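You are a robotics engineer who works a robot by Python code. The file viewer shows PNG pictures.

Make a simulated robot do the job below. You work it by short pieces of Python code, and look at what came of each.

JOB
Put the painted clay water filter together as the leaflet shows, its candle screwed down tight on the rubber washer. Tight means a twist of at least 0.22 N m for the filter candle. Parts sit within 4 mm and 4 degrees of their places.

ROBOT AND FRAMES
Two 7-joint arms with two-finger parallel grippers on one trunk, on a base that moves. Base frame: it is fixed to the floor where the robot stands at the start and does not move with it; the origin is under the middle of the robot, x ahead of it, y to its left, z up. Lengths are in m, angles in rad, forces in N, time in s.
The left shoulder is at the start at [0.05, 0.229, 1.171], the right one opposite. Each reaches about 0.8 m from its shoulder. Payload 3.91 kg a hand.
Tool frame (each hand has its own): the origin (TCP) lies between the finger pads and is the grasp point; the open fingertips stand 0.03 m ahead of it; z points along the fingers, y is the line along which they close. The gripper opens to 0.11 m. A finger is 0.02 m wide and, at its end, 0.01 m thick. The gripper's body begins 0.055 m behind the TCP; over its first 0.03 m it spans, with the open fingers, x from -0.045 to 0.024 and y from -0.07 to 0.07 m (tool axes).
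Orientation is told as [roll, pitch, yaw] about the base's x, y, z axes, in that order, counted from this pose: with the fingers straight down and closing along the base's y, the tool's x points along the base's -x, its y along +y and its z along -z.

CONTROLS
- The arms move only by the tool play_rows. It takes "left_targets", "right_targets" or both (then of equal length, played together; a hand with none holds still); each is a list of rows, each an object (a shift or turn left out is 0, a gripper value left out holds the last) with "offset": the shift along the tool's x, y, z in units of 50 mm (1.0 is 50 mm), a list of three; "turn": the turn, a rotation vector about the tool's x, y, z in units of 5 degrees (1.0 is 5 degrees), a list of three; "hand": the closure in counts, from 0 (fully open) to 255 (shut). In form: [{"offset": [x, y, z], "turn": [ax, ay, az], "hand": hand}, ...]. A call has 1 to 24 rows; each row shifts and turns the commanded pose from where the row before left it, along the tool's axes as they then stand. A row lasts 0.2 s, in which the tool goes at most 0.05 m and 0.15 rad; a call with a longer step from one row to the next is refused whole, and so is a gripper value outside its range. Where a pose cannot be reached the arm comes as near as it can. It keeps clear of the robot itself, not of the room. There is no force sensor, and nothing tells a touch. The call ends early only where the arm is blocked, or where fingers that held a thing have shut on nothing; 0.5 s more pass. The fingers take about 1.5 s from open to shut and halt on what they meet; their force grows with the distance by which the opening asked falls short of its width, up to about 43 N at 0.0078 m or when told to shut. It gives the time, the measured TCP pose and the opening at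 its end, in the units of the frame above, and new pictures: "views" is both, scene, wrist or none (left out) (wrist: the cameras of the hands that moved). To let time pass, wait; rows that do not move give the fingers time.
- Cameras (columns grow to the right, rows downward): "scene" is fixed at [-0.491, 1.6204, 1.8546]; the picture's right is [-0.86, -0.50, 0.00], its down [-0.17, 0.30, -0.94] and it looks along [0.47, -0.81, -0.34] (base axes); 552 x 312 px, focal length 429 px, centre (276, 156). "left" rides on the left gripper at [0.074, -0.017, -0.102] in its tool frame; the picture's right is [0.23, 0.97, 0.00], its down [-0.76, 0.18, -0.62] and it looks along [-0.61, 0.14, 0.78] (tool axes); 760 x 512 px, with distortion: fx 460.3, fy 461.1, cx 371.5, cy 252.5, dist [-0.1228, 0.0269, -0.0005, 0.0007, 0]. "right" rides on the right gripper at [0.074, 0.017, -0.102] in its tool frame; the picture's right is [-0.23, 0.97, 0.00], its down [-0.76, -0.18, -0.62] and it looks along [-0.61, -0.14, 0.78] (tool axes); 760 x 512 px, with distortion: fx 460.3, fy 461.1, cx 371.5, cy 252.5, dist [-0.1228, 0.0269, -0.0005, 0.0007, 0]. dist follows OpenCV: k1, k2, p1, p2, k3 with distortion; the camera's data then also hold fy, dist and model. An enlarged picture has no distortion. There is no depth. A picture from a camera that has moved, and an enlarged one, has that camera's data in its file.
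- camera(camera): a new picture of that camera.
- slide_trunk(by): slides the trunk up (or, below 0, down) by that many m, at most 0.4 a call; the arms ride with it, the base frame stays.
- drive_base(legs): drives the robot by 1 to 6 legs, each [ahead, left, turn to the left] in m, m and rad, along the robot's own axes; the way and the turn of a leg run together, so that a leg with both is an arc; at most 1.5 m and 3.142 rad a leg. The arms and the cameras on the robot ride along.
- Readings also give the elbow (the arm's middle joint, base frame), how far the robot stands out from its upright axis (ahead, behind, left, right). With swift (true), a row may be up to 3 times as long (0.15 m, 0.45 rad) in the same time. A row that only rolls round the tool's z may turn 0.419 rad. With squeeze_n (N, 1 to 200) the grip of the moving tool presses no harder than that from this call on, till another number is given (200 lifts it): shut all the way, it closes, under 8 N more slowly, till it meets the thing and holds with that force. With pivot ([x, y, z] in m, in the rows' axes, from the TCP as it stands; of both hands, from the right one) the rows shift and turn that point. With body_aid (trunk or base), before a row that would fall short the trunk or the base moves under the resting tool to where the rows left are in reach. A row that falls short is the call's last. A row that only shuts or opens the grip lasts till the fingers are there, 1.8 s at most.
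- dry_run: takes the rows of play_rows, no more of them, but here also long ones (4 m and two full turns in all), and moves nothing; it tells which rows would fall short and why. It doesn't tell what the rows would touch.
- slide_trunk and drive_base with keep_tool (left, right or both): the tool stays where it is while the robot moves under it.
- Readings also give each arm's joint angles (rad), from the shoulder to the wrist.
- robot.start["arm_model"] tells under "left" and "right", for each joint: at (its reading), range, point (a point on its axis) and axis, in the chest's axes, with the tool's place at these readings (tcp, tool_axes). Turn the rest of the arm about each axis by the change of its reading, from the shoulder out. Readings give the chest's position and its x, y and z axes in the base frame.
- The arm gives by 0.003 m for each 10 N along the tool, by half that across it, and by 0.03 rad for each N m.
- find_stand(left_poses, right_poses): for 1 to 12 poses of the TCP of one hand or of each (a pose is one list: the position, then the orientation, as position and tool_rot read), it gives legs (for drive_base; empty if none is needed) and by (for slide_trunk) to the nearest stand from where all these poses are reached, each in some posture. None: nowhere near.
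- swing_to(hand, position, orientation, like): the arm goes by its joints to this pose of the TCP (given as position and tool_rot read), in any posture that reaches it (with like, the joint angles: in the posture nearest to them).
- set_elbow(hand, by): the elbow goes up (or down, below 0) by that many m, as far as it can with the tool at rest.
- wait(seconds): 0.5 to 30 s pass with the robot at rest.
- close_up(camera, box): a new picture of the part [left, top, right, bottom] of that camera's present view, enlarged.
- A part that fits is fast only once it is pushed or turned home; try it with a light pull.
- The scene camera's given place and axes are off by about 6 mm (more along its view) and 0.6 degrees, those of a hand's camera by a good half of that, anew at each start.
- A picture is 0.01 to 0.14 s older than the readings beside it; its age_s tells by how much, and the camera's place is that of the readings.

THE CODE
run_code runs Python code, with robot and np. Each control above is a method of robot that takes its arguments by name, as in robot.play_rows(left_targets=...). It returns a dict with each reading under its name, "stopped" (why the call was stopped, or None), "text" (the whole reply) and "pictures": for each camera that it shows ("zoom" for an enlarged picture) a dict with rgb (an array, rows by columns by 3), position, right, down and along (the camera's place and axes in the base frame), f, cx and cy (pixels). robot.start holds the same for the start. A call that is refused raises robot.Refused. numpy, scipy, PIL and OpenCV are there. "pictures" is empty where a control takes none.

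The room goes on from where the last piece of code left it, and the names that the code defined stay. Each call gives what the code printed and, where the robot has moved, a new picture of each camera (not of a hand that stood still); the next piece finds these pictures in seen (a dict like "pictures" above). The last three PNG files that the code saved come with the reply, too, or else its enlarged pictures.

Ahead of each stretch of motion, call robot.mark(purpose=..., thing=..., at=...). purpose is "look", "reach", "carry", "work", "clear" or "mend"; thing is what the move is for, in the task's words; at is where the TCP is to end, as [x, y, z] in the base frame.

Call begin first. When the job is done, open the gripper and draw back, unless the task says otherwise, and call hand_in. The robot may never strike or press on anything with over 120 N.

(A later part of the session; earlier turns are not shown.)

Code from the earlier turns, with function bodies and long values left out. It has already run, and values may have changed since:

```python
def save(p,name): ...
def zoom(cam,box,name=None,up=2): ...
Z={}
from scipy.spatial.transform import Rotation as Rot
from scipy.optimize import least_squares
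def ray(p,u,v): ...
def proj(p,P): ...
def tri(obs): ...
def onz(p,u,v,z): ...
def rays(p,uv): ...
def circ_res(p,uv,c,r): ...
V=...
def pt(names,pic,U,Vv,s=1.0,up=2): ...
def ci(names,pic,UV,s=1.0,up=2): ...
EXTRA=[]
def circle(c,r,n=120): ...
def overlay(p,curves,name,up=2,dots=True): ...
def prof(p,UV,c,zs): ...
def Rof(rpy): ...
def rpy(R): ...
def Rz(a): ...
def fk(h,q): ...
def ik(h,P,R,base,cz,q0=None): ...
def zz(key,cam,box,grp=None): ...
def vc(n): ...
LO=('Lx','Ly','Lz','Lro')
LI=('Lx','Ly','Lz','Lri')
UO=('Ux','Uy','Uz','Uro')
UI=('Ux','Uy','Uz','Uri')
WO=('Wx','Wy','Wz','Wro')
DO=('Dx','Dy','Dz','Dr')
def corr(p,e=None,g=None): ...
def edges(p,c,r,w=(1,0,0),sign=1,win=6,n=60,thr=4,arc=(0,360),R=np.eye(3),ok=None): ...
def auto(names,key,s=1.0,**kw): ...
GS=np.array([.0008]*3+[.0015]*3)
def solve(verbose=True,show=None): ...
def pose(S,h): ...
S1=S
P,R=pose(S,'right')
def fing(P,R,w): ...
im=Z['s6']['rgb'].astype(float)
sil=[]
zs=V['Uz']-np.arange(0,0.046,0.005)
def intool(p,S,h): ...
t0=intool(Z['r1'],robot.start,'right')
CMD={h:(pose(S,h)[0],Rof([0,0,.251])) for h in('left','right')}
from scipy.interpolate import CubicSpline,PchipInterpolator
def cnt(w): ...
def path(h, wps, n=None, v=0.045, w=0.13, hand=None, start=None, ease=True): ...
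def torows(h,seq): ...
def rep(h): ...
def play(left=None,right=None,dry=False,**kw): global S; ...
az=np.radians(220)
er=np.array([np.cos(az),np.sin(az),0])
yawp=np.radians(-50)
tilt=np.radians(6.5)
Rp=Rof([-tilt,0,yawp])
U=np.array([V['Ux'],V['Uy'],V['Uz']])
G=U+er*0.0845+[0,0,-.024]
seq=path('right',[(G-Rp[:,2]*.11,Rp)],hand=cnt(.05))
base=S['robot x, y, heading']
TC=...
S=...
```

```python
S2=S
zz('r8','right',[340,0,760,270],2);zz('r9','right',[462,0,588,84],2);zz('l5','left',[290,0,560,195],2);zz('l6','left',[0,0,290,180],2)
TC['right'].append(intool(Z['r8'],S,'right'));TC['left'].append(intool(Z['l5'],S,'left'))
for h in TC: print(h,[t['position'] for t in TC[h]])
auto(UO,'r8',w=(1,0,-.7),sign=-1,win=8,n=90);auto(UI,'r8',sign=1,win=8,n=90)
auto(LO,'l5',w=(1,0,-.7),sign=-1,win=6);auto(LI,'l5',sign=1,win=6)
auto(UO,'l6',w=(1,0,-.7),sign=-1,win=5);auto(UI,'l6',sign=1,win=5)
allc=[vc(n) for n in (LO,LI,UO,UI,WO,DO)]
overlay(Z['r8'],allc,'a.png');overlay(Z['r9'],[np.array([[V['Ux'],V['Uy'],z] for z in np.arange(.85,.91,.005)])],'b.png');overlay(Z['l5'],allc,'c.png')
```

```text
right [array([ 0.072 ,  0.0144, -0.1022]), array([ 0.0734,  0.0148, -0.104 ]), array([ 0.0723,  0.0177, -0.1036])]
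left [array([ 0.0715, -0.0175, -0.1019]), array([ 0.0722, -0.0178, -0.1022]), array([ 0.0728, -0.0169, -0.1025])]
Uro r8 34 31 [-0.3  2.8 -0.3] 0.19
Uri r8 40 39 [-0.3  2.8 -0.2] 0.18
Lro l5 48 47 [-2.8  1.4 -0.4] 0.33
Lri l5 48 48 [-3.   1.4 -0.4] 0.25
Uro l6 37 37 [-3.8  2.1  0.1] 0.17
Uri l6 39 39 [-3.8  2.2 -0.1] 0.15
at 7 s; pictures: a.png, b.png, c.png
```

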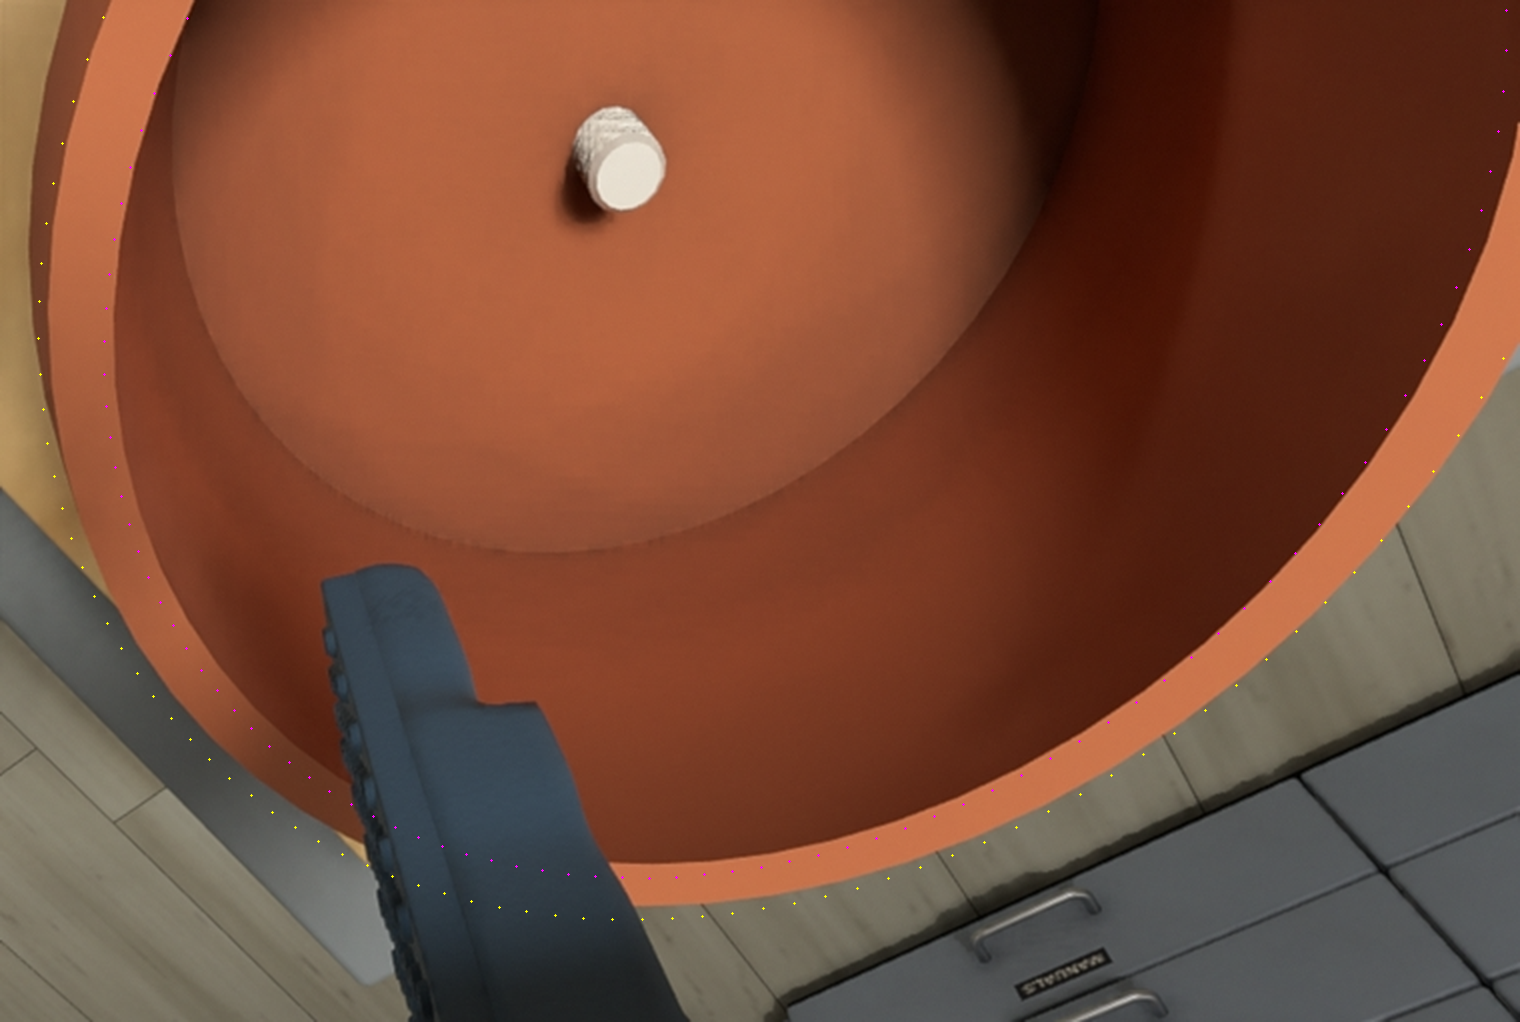

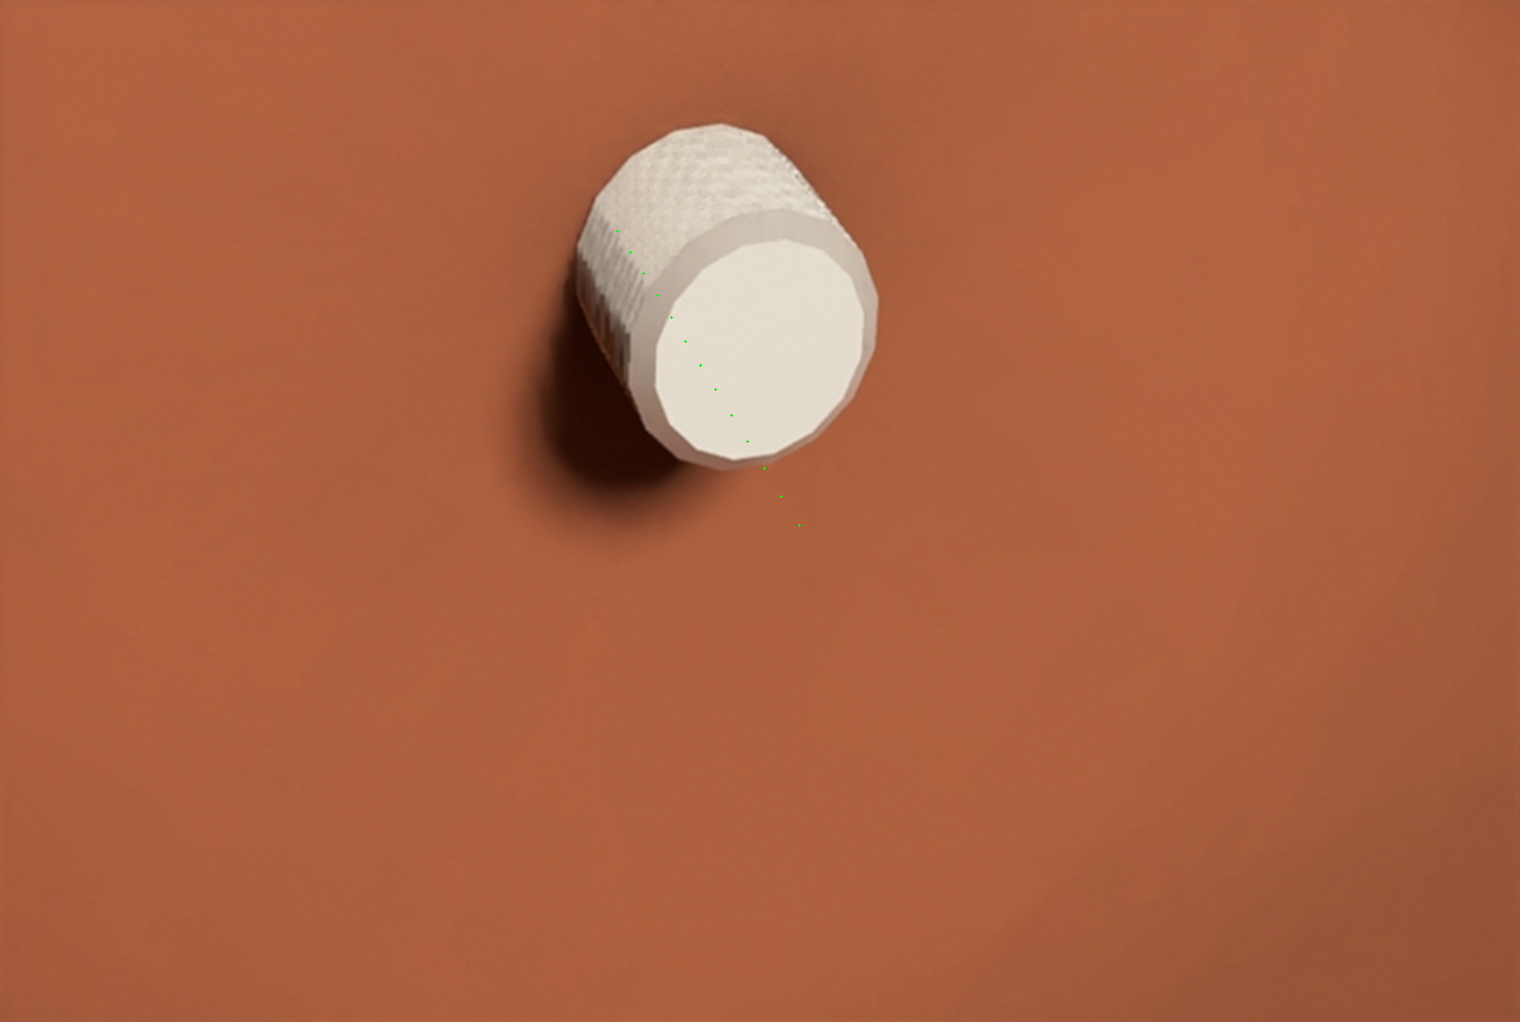

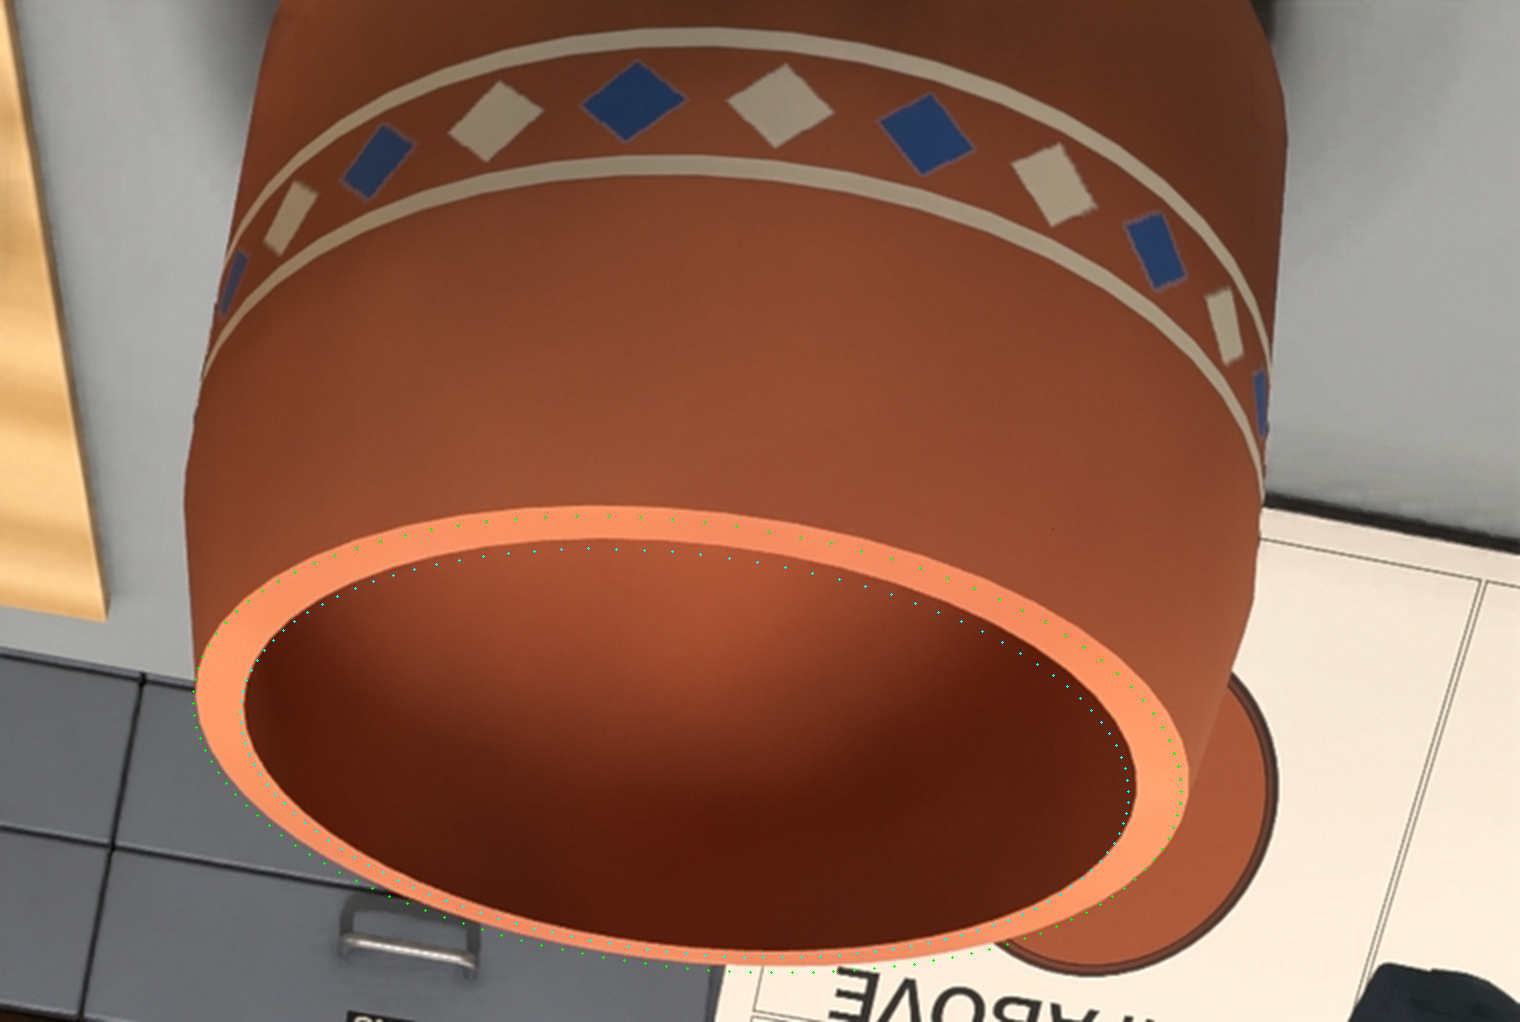

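```python
def upd_tool():
    M=np.diag([1,-1,1.])
    pos=np.mean([t['position'] for t in TC['right']]+[M@t['position'] for t in TC['left']],0)
    al=np.mean([t['along'] for t in TC['right']]+[M@t['along'] for t in TC['left']],0)
    dn=np.mean([t['down'] for t in TC['right']]+[M@t['down'] for t in TC['left']],0)
    global TOOLCAM
    TOOLCAM=dict(position=pos,along=al,down=dn,right=np.cross(dn,al))
    for k in Z:
        if k[0]=='t': Z[k].update(TOOLCAM)
    print(TOOLCAM)
upd_tool();GS[:]=[.001]*3+[.0018]*3
V.update(Ufz=.865,Ufr=.074,Usz=.885,Usr=.0045,Usr2=.0055)
ci(('Ux','Uy','Ufz','Ufr'),'r8',[(174,130),(203,320),(300,462),(430,534),(550,552),(700,524),(850,445),(970,325),(1060,170),(1098,20)],2)
ci(('Ux','Uy','Ufz','Ufr'),'r7',[(20,450),(100,545),(200,617),(300,661),(370,677)],2)
ci(('Ux','Uy','Ufz','Ufr'),'r4',[(1190,652),(1300,709),(1400,743),(1500,761)],3)
ci(('Ux','Uy','Usz','Usr'),'r9',[(783,240),(739,244),(675,301),(655,387),(697,448),(735,459),(813,431),(862,348),(850,274)],3)
ci(('Ux','Uy','Ufz','Usr2'),'r9',[(722,124),(675,131),(630,157),(595,198),(577,245),(764,136)],3)
solve()
print('depth',V['Uz']-V['Ufz'],'stub',V['Usz']-V['Ufz'])
U=np.array([V['Ux'],V['Uy'],V['Uz']]);G=U+er*0.0842+[0,0,-.024];print(G)
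overlay(Z['l6'],[vc(n) for n in (LO,LI,UO,UI,WO,DO)],'a.png')
```

```text
{'position': array([ 0.0724,  0.0165, -0.1027]), 'along': array([-0.6067, -0.1414,  0.7823]), 'down': array([-0.7617, -0.1783, -0.6229]), 'right': array([-0.2276,  0.9738, -0.0005])}
cost 41.3 938
{'scene': array([ 0.0004,  0.005 ,  0.009 , -0.0071, -0.0155,  0.0059]), 'left': array([-0.0042, -0.0002,  0.0041,  0.0004,  0.0026,  0.0074]), 'right': array([ 0.0018, -0.0029, -0.0018, -0.0035,  0.005 ,  0.004 ])}
[0.0036 0.0031 0.0053 0.0013 0.0016 0.0015 0.0013 0.0012 0.0012 0.0018
 0.0021 0.0016 0.0003 0.0005 0.001  0.0019 0.0016 0.001 ]
{'l0': array([-0.0001, -0.0005, -0.0002,  0.0008,  0.0001,  0.0011]), 'l1': array([ 0.0001,  0.0005,  0.    , -0.0005,  0.0001, -0.0004]), 'l2': array([-0.0004, -0.    ,  0.0003, -0.0002,  0.0001,  0.0001]), 'r0': array([ 0.0009, -0.0004, -0.0004, -0.0014,  0.0012, -0.0001]), 'r1': array([ 0.0001,  0.    , -0.0001,  0.0011,  0.    , -0.0003]), 'r2': array([-0.    ,  0.0004,  0.0005, -0.0005, -0.0001,  0.0001])}
Cr=0.0267(0.3), Cx=0.6097(0.9), Cy=-0.1141(0.8), Cz1=0.8650(1.4), Dr=0.0859(0.3), Dx=0.7358(1.2), Dy=0.0018(0.9), Dz=0.8593(1.6), Fxm=-0.0097(0.1), Fxp=0.0097(0.1), Fym=-0.0553(0.4), Fyp=0.0553(0.4), Fz=0.0299(0.6), Kz=0.8917(1.8), Lb1r=0.0929(0.9), Lb1z=0.9215(1.5), Lb2r=0.0933(1.2), Lb2z=0.9424(1.6), Lri=0.0759(0.2), Lro=0.0841(0.3), Lx=0.7673(1.1), Ly=0.2459(0.9), Lz=0.9887(1.2), Ub1r=0.0892(0.7), Ub1z=0.9078(1.5), Ub2r=0.0890(0.8), Ub2z=0.9293(1.5), Ufr=0.0757(0.5), Ufz=0.8656(1.6), Uri=0.0758(0.2), Uro=0.0839(0.2), Usr=0.0050(0.1), Usr2=0.0061(0.2), Usz=0.8866(1.5), Ux=0.7476(0.9), Uy=-0.2063(0.9), Uz=0.9719(1.2), Wro=0.0198(0.3), Wx=0.8289(1.3), Wy=-0.1039(1.0), Wz=0.8528(1.5), c1x=0.6000(1.0), c1y=0.1517(0.9), c2x=0.4551(0.8), c2y=-0.2406(1.0), c3x=0.8105(1.5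), c3y=-0.3713(1.4), pegx=0.6291(1.0), pegy=0.0567(0.8), pegz=0.8586(1.6), tapx=0.6591(1.3), tapy=0.2882(1.2), tapz=0.9180(1.8), zb=0.8472(1.4)
big ('c1x', 'c1y', 'zb') scene None 1.8787738591503902
depth 0.10635149499451324 stub 0.021069693819369184
[ 0.6831 -0.2604  0.9479]
at 7 s; pictures: a.png
```

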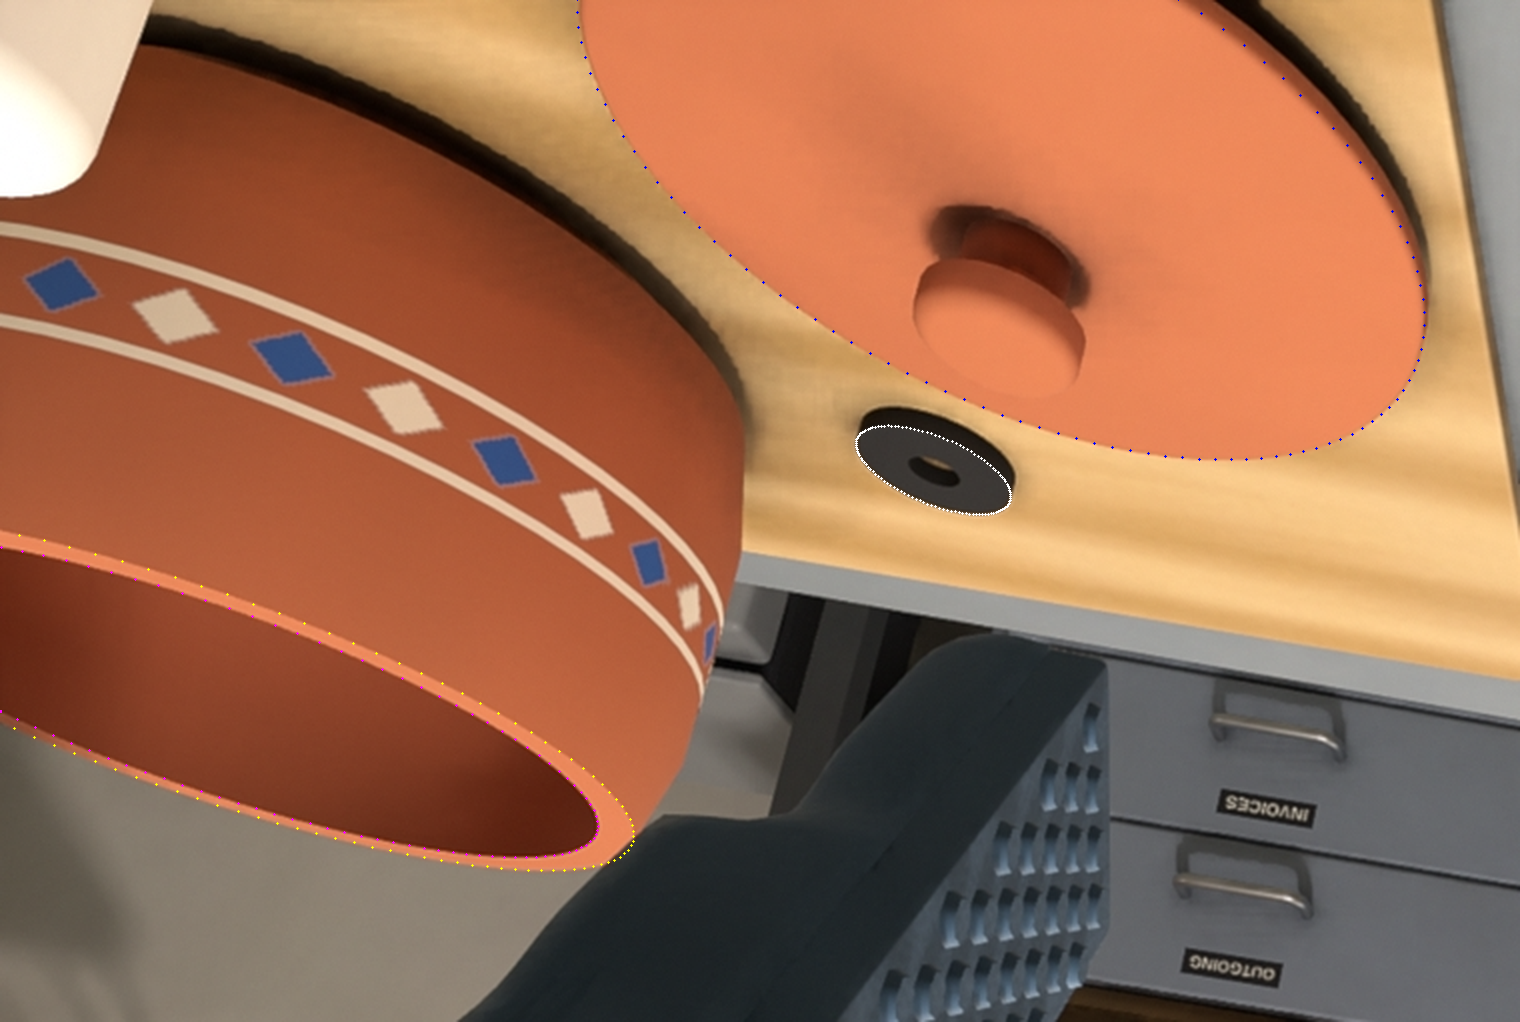

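```python
robot.mark(purpose='reach',thing='upper pot',at=G.tolist())
seq=path('right',[(G,Rp)],v=.03,hand=cnt(.036))+[(G,Rp,255)]
play(right=seq);S3=S
zz('r10','right',[250,0,760,340],3);zz('l7','left',[0,0,200,170],2)
allc=[vc(n) for n in (UO,UI)]
overlay(Z['r10'],allc,'a.png');overlay(Z['l7'],allc,'b.png');rep('left');print(Z['l7']['position'],Z['l6']['position'])
```

```text
right t 9.3 pos [ 0.6829 -0.262   0.9478] rot [-0.113, 0.0, -0.874] w 0.0096 | err mm [-0.2 -1.6 -0.1] mrad [ 0.3 -0.3 -1.3] q [1.759, 1.592, -1.862, 1.607, -1.625, 1.569, -1.997] chest z 1.169
left t 9.3 pos [0.5308 0.3007 1.1298] rot [0.001, -0.701, -0.448] w 0.1098 | err mm [ 0.8  0.7 -0.2] mrad [ 0.3 -1.2  2.6] q [1.456, 0.468, -1.007, 2.412, -1.918, 1.71, -2.049] chest z 1.169
[0.4137 0.338  1.1611] [0.4137 0.3382 1.1611]
at 9 s; pictures: scene, right, a.png, b.png
```

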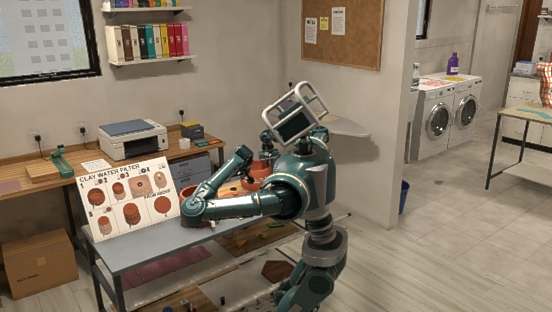

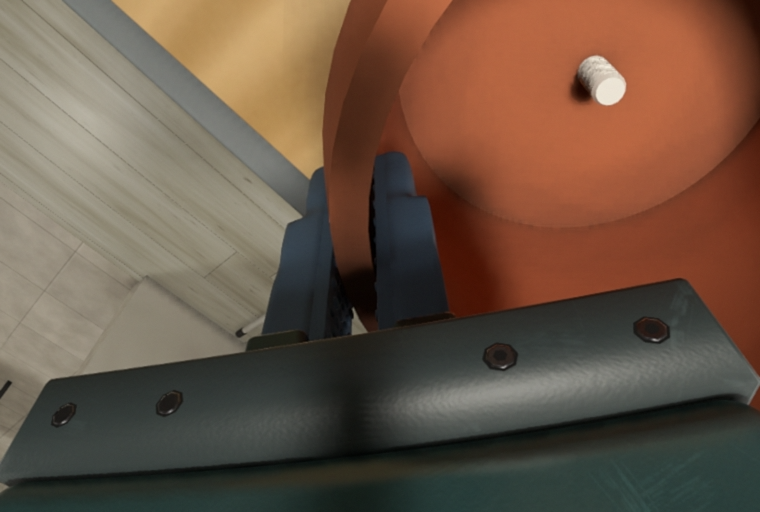

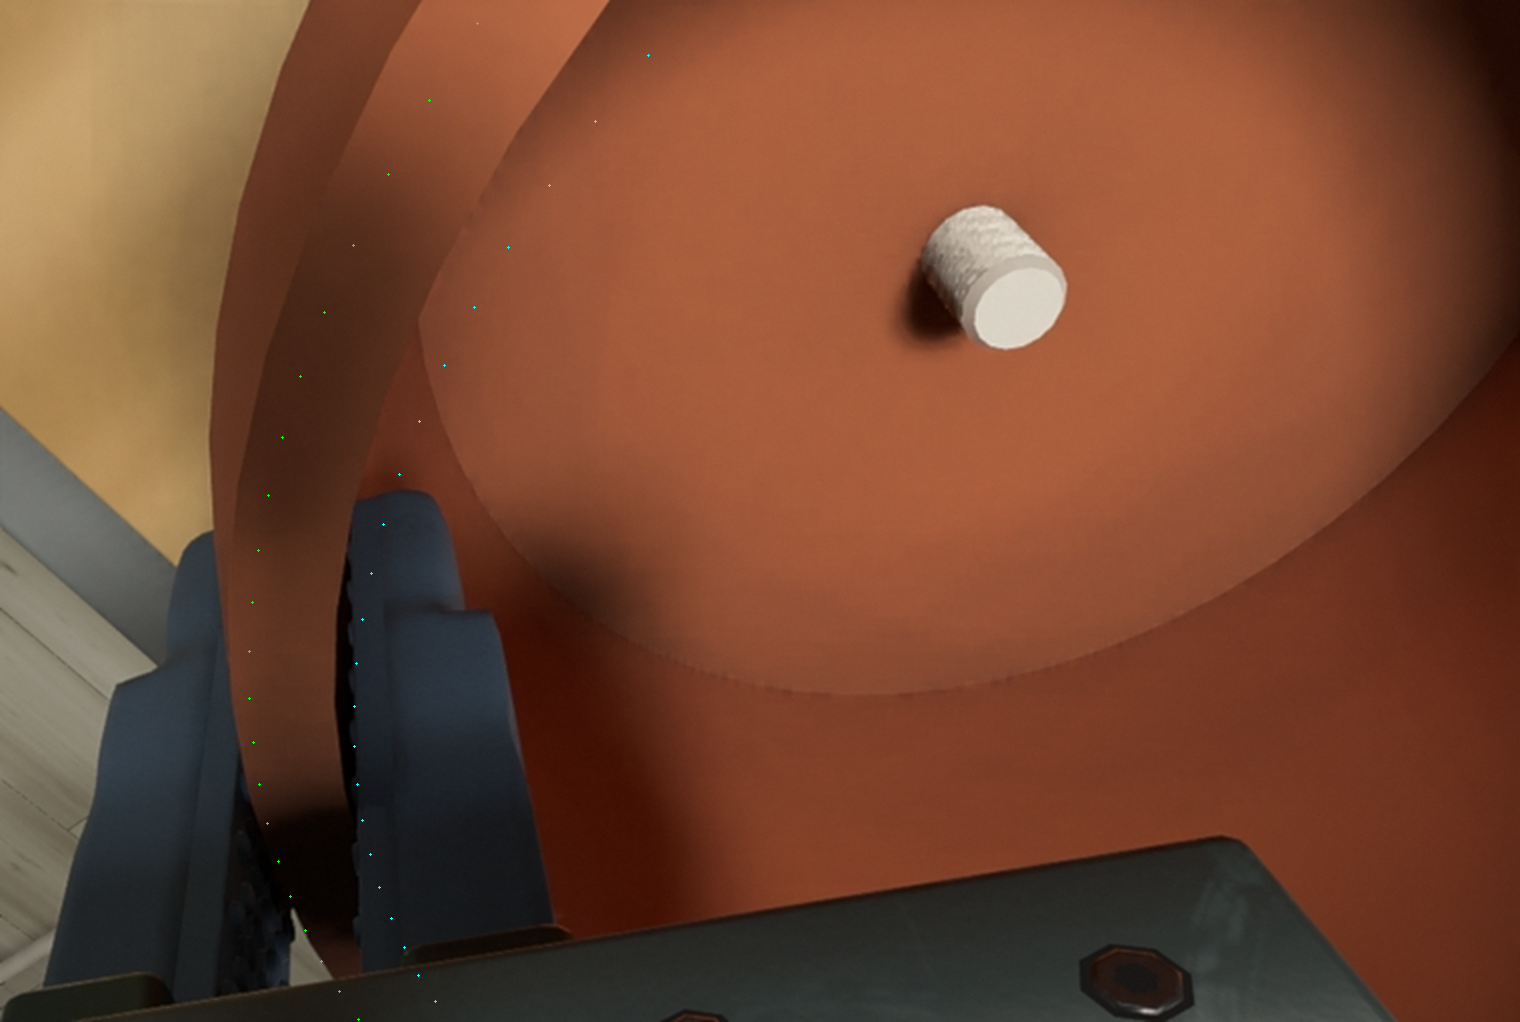

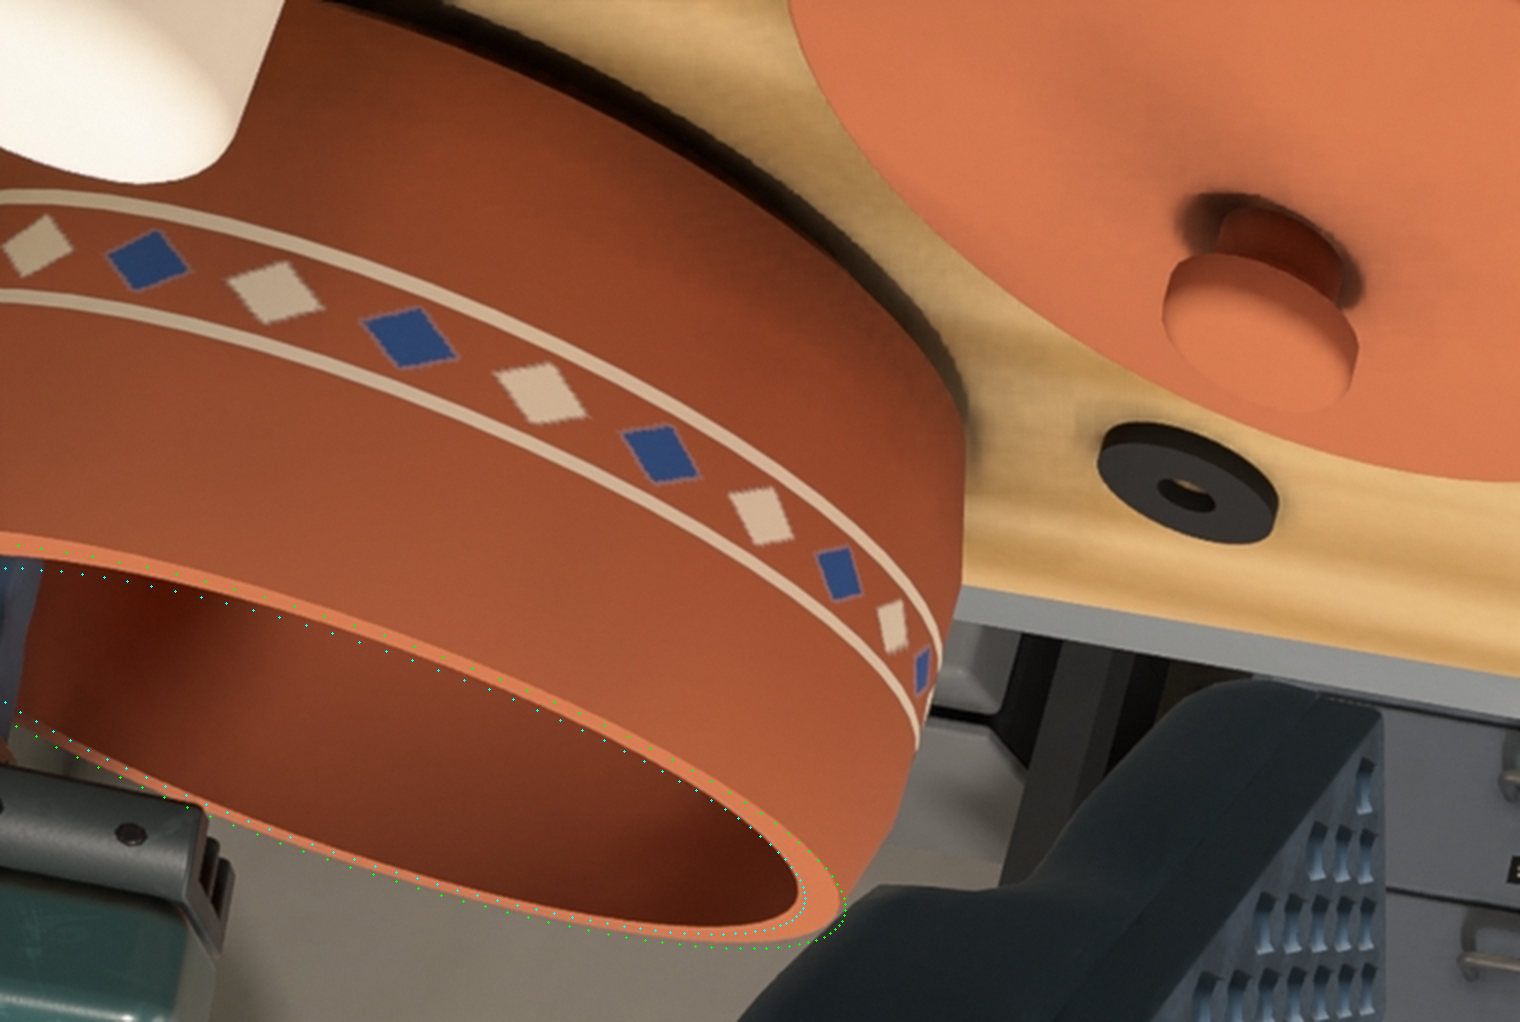

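```python
L=np.array([V['Lx'],V['Ly'],V['Lz']])
Gp=L+er*0.083+[0,0,.117-.024]
robot.mark(purpose='carry',thing='upper pot',at=Gp.tolist())
play(right=path('right',[(G+[0,0,.05],Rp)],v=.02));S4=S
zz('r11','right',[250,0,760,340],4);zz('l8','left',[0,0,260,220],4)
overlay(Z['r11'],[],'a.png');overlay(Z['l8'],[c+[0,0,.05] for c in allc]+[vc(WO),vc(DO)],'b.png')
```

```text
right t 10.8 pos [ 0.6817 -0.2604  0.9998] rot [-0.126, 0.003, -0.873] w 0.0072 | err mm [-1.4 -0.   1.9] mrad [-5.8 11.5 -0.3] q [1.812, 1.585, -1.756, 1.602, -1.625, 1.744, -2.005] chest z 1.1709
at 11 s; pictures: scene, right, a.png, b.png
```

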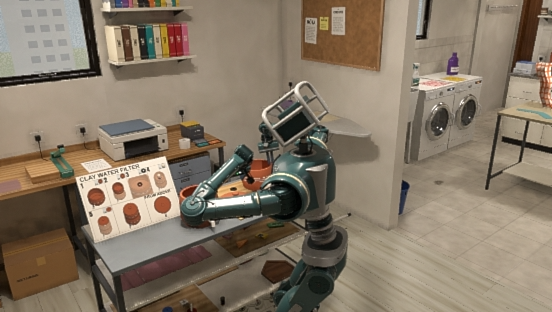

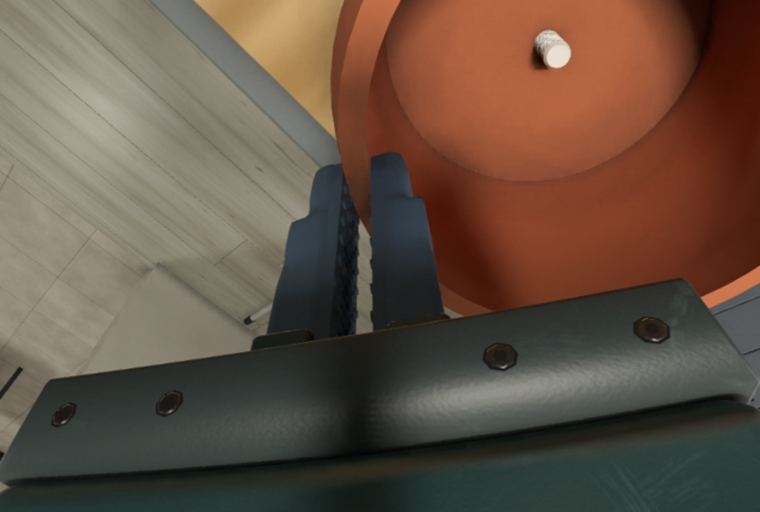

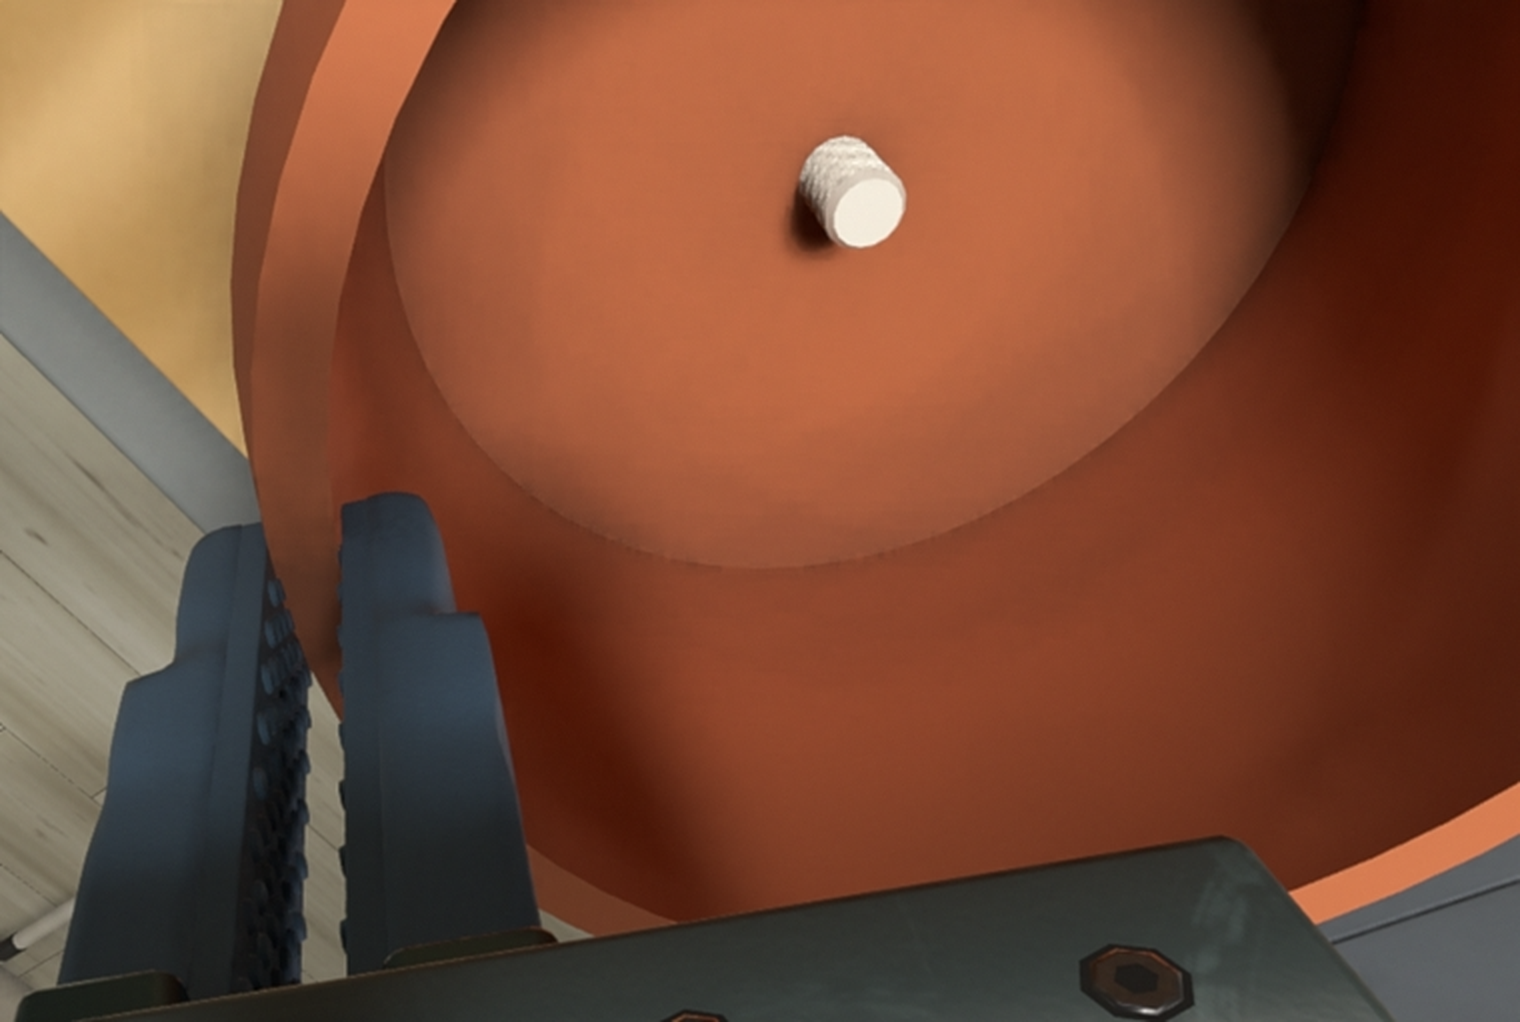

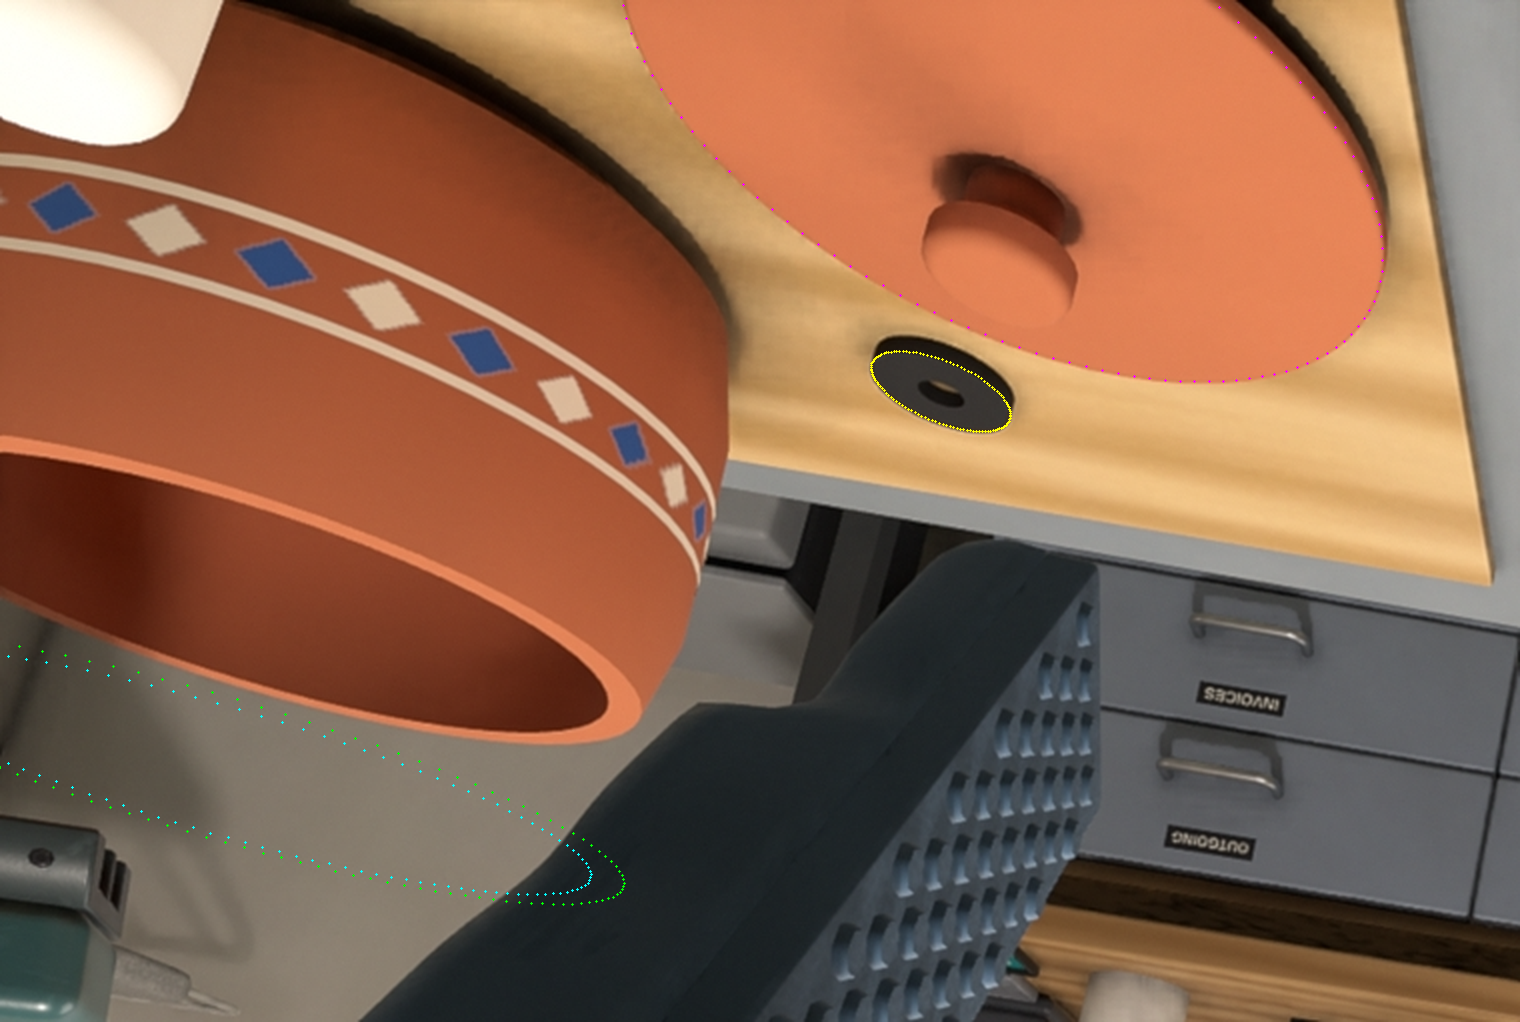

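```python
def tcirc_res(q,uv,c,Rm,dz,r):
    p=dict(q);p['position']=Rm.T@(q['position']-c)
    for k in('right','down','along'):p[k]=Rm.T@q[k]
    return circ_res(p,uv,[0,0,dz],r)
def Rt(x): return Rot.from_rotvec([x[3],x[4],0]).as_matrix()
def fitpose(obs,x0,pts=(),prior=None):
    O=[(corr(Z[k]),np.array(uv,float),dz,r,s) for k,uv,dz,r,s in obs];Pp=[(corr(Z[k]),np.array(uv,float),dz,s) for k,uv,dz,s in pts]
    def f(x):
        out=[tcirc_res(q,uv,x[:3],Rt(x),dz,r)/s for q,uv,dz,r,s in O if len(uv)]+[(proj(q,x[:3]+Rt(x)[:,2]*dz)[0]-uv)/s for q,uv,dz,s in Pp]
        if prior is not None: out.append((x-x0)/np.array(prior))
        return np.concatenate(out)
    s=least_squares(f,x0,x_scale=[.001]*3+[.01]*2,loss='soft_l1');s=least_squares(f,s.x,x_scale=[.001]*3+[.01]*2,loss='cauchy')
    sd=np.sqrt(np.diag(np.linalg.pinv(s.jac.T@s.jac)))
    return s.x,sd,np.median(np.abs(s.fun))
def tc(x,dz,r): return x[:3]+circle([0,0,dz],r)@Rt(x).T
DF=V['Ufz']-V['Uz'];DS=V['Usz']-V['Uz']
h2=lambda a:np.array(a,float)/2
o11=[('r11',h2([(455,2),(404,98),(367,197),(341,290),(331,380),(700,925),(620,897),(1290,890),(1400,847),(1518,782)]),0,V['Uri'],1),
     ('r11',h2([(345,2),(313,78),(283,180),(262,280),(252,380),(590,936),(1320,921),(1518,817)]),0,V['Uro'],1),
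     ('r11',h2([(386,200),(410,335),(480,445),(600,535),(760,568),(900,549),(1050,480),(1200,355)]),DF,V['Ufr'],1.5)]
o8=[('l8',h2([(2,435),(200,471),(400,547),(560,632),(641,707),(560,744),(400,723),(200,670),(20,607)]),0,V['Uro'],1),
    ('l8',h2([(2,450),(200,487),(400,563),(560,653),(608,703),(540,732),(400,712),(200,658)]),0,V['Uri'],1)]
x0=np.r_[U,0,0]
print('orig',U)
print(fitpose(o11,x0,[('r11',(433.5,106),DS,.5)]))
x=fitpose(o8,x0)[0];print(x)
for it in range(2):
    o8=[('l8',edges(Z['l8'],x[:3],V['Uro'],w=(1,0,-.7),sign=-1,win=3,R=Rt(x)),0,V['Uro'],.5),('l8',edges(Z['l8'],x[:3],V['Uri'],sign=1,win=3,R=Rt(x)),0,V['Uri'],.5)]
    x,sd,m=fitpose(o8,x)
print(x,sd,m)
x=np.r_[U+[-.002,0,0],0,0]
for it in range(3):
    o7=[('l7',edges(Z['l7'],x[:3],V['Uro'],w=(1,0,-.7),sign=-1,win=5,R=Rt(x)),0,V['Uro'],.5),('l7',edges(Z['l7'],x[:3],V['Uri'],sign=1,win=5,R=Rt(x)),0,V['Uri'],.5)]
    x,sd,m=fitpose(o7,x)
print('at grip',x,sd,m)
print(S3['text']);print(S4['text'])
zoom('scene',[225,125,305,195],'a.png');
```

```text
orig [ 0.7476 -0.2063  0.9719]
(array([ 0.7401, -0.208 ,  0.9744, -0.0265,  0.0259]), array([0.0001, 0.0004, 0.0003, 0.004 , 0.0024]), np.float64(0.24415740731925922))
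[ 0.7357 -0.2031  0.9769 -0.006   0.0275]
[ 0.739  -0.2075  0.9756 -0.0243  0.0278] [0.0012 0.0016 0.0006 0.0012 0.0011] 0.19661821350988418
at grip [ 0.7432 -0.2035  0.9721  0.0003 -0.0002] [0.0009 0.0011 0.0004 0.0008 0.0009] 0.08698393319656847
time: 9.3
left_position: [0.5308, 0.3007, 1.1298]
left_tool_rot: [0.001, -0.701, -0.448]
left_grip_width: 0.1098
left_joint angles: [1.456, 0.468, -1.007, 2.412, -1.918, 1.71, -2.049]
left_elbow: [0.4448, 0.6234, 1.1491]
right_position: [0.6829, -0.262, 0.9478]
right_tool_rot: [-0.113, 0.0, -0.874]
right_grip_width: 0.0096
right_joint angles: [1.759, 1.592, -1.862, 1.607, -1.625, 1.569, -1.997]
right_elbow: [0.4062, -0.3103, 1.1681]
right joints allow a turn about the tool's z of: [4.887, -0.873]
trunk travel left (down, up): [-0.391, 0.112]
robot x, y, heading: [0.2127, 0.1986, 0.249]
stands out: [0.414, 0.295, 0.422, 0.609]
chest position: [0.2094, 0.1992, 1.169]
chest axes: [[0.9685, 0.249, 0.0], [-0.249, 0.9685, 0.0002], [0.0001, -0.0002, 1.0]]
time: 10.8
left_position: [0.531, 0.2997, 1.13]
left_tool_rot: [0.0, -0.7, -0.449]
left_grip_width: 0.1098
left_joint angles: [1.456, 0.468, -1.005, 2.412, -1.916, 1.71, -2.049]
left_elbow: [0.4448, 0.6234, 1.1491]
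right_position: [0.6817, -0.2604, 0.9998]
right_tool_rot: [-0.126, 0.003, -0.873]
right_grip_width: 0.0072
right_joint angles: [1.812, 1.585, -1.756, 1.602, -1.625, 1.744, -2.005]
right_elbow: [0.4061, -0.3043, 1.1715]
right joints allow a turn about the tool's z of: [4.887, -0.873]
trunk travel left (down, up): [-0.391, 0.112]
robot x, y, heading: [0.2127, 0.1986, 0.249]
stands out: [0.416, 0.295, 0.421, 0.609]
chest position: [0.2116, 0.2, 1.1709]
chest axes: [[0.9685, 0.249, -0.0006], [-0.249, 0.9685, 0.0007], [0.0007, -0.0005, 1.0]]
at 11 s; pictures: a.png
```

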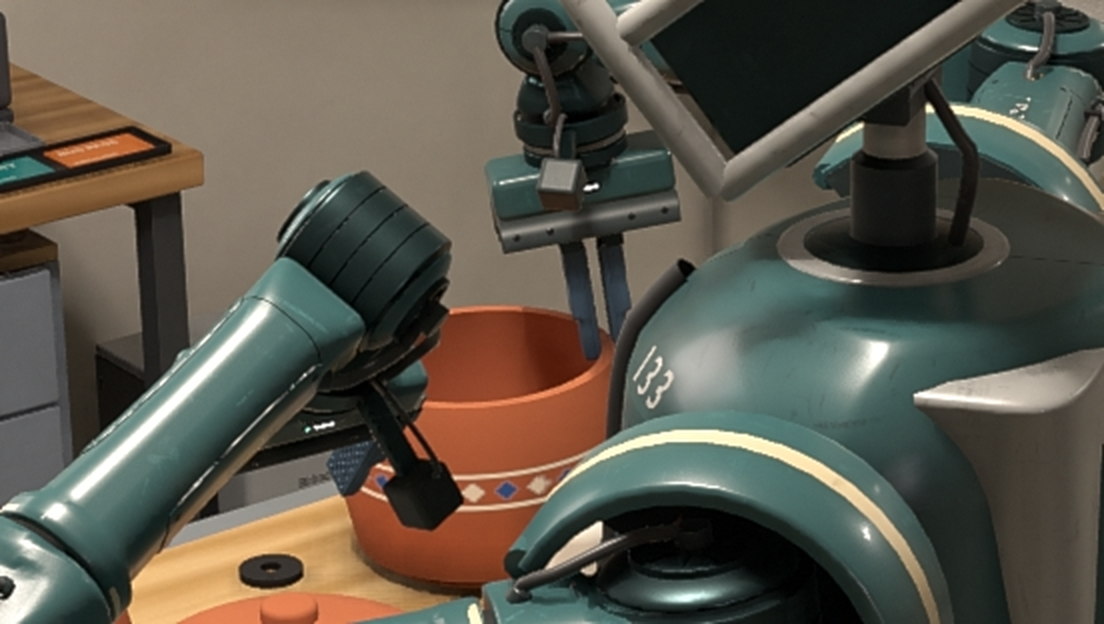

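```python
def fkw(S,h):
    p,r,_=fk(h,np.array(S[h+'_joint angles']));Rb=Rz(np.arcsin(.249));return Rb@p+[.2105,.1995,1.17],Rb@r
for s_,c in((S1,[.625,.1637,1.2172]),(S2,np.array([.693,-.2534,1.0591])),(S3,G),(S4,G+[0,0,.05])):
    p,r=fkw(s_,'right');print(np.round((p-c)*1000,1),rpy(r))
for k,s_,c in (('r8',S2,np.array([.693,-.2534,1.0591])),('r10',S3,G),('r11',S4,G+[0,0,.05])):
    p=Z[k];Rc=np.stack([p['right'],p['down'],p['along']],1);Rtc=np.stack([TOOLCAM[a] for a in('right','down','along')],1);R_=Rc@Rtc.T
    print(k,np.round((p['position']-R_@TOOLCAM['position']-c)*1000,1),rpy(R_))
zz('r12','right',[250,0,760,340],4);print(np.abs(Z['r12']['rgb'].astype(float)-Z['r11']['rgb']).mean())
zoom('right',[270,120,470,340],'a.png');
print(robot.camera(camera='right')['text'])
```

```text
[ 0.3 -0.5 -0. ] [-0.0002  0.0002  0.2514]
[ 0.4 -1.  -1.2] [-0.1122  0.0031 -0.8726]
[-0.  -0.6 -0.9] [-0.1111 -0.0003 -0.8745]
[ 0.5 -1.1  0.5] [-0.1282  0.0016 -0.8738]
r8 [ 0.3 -0.6  0.5] [-0.1108  0.0036 -0.8733]
r10 [ 1.1 -0.7  0. ] [-0.1119 -0.0022 -0.8767]
r11 [ 1.2 -0.7  1.4] [-0.1267  0.0017 -0.8732]
5.273653311360594
taken
at 11 s; pictures: a.png
```

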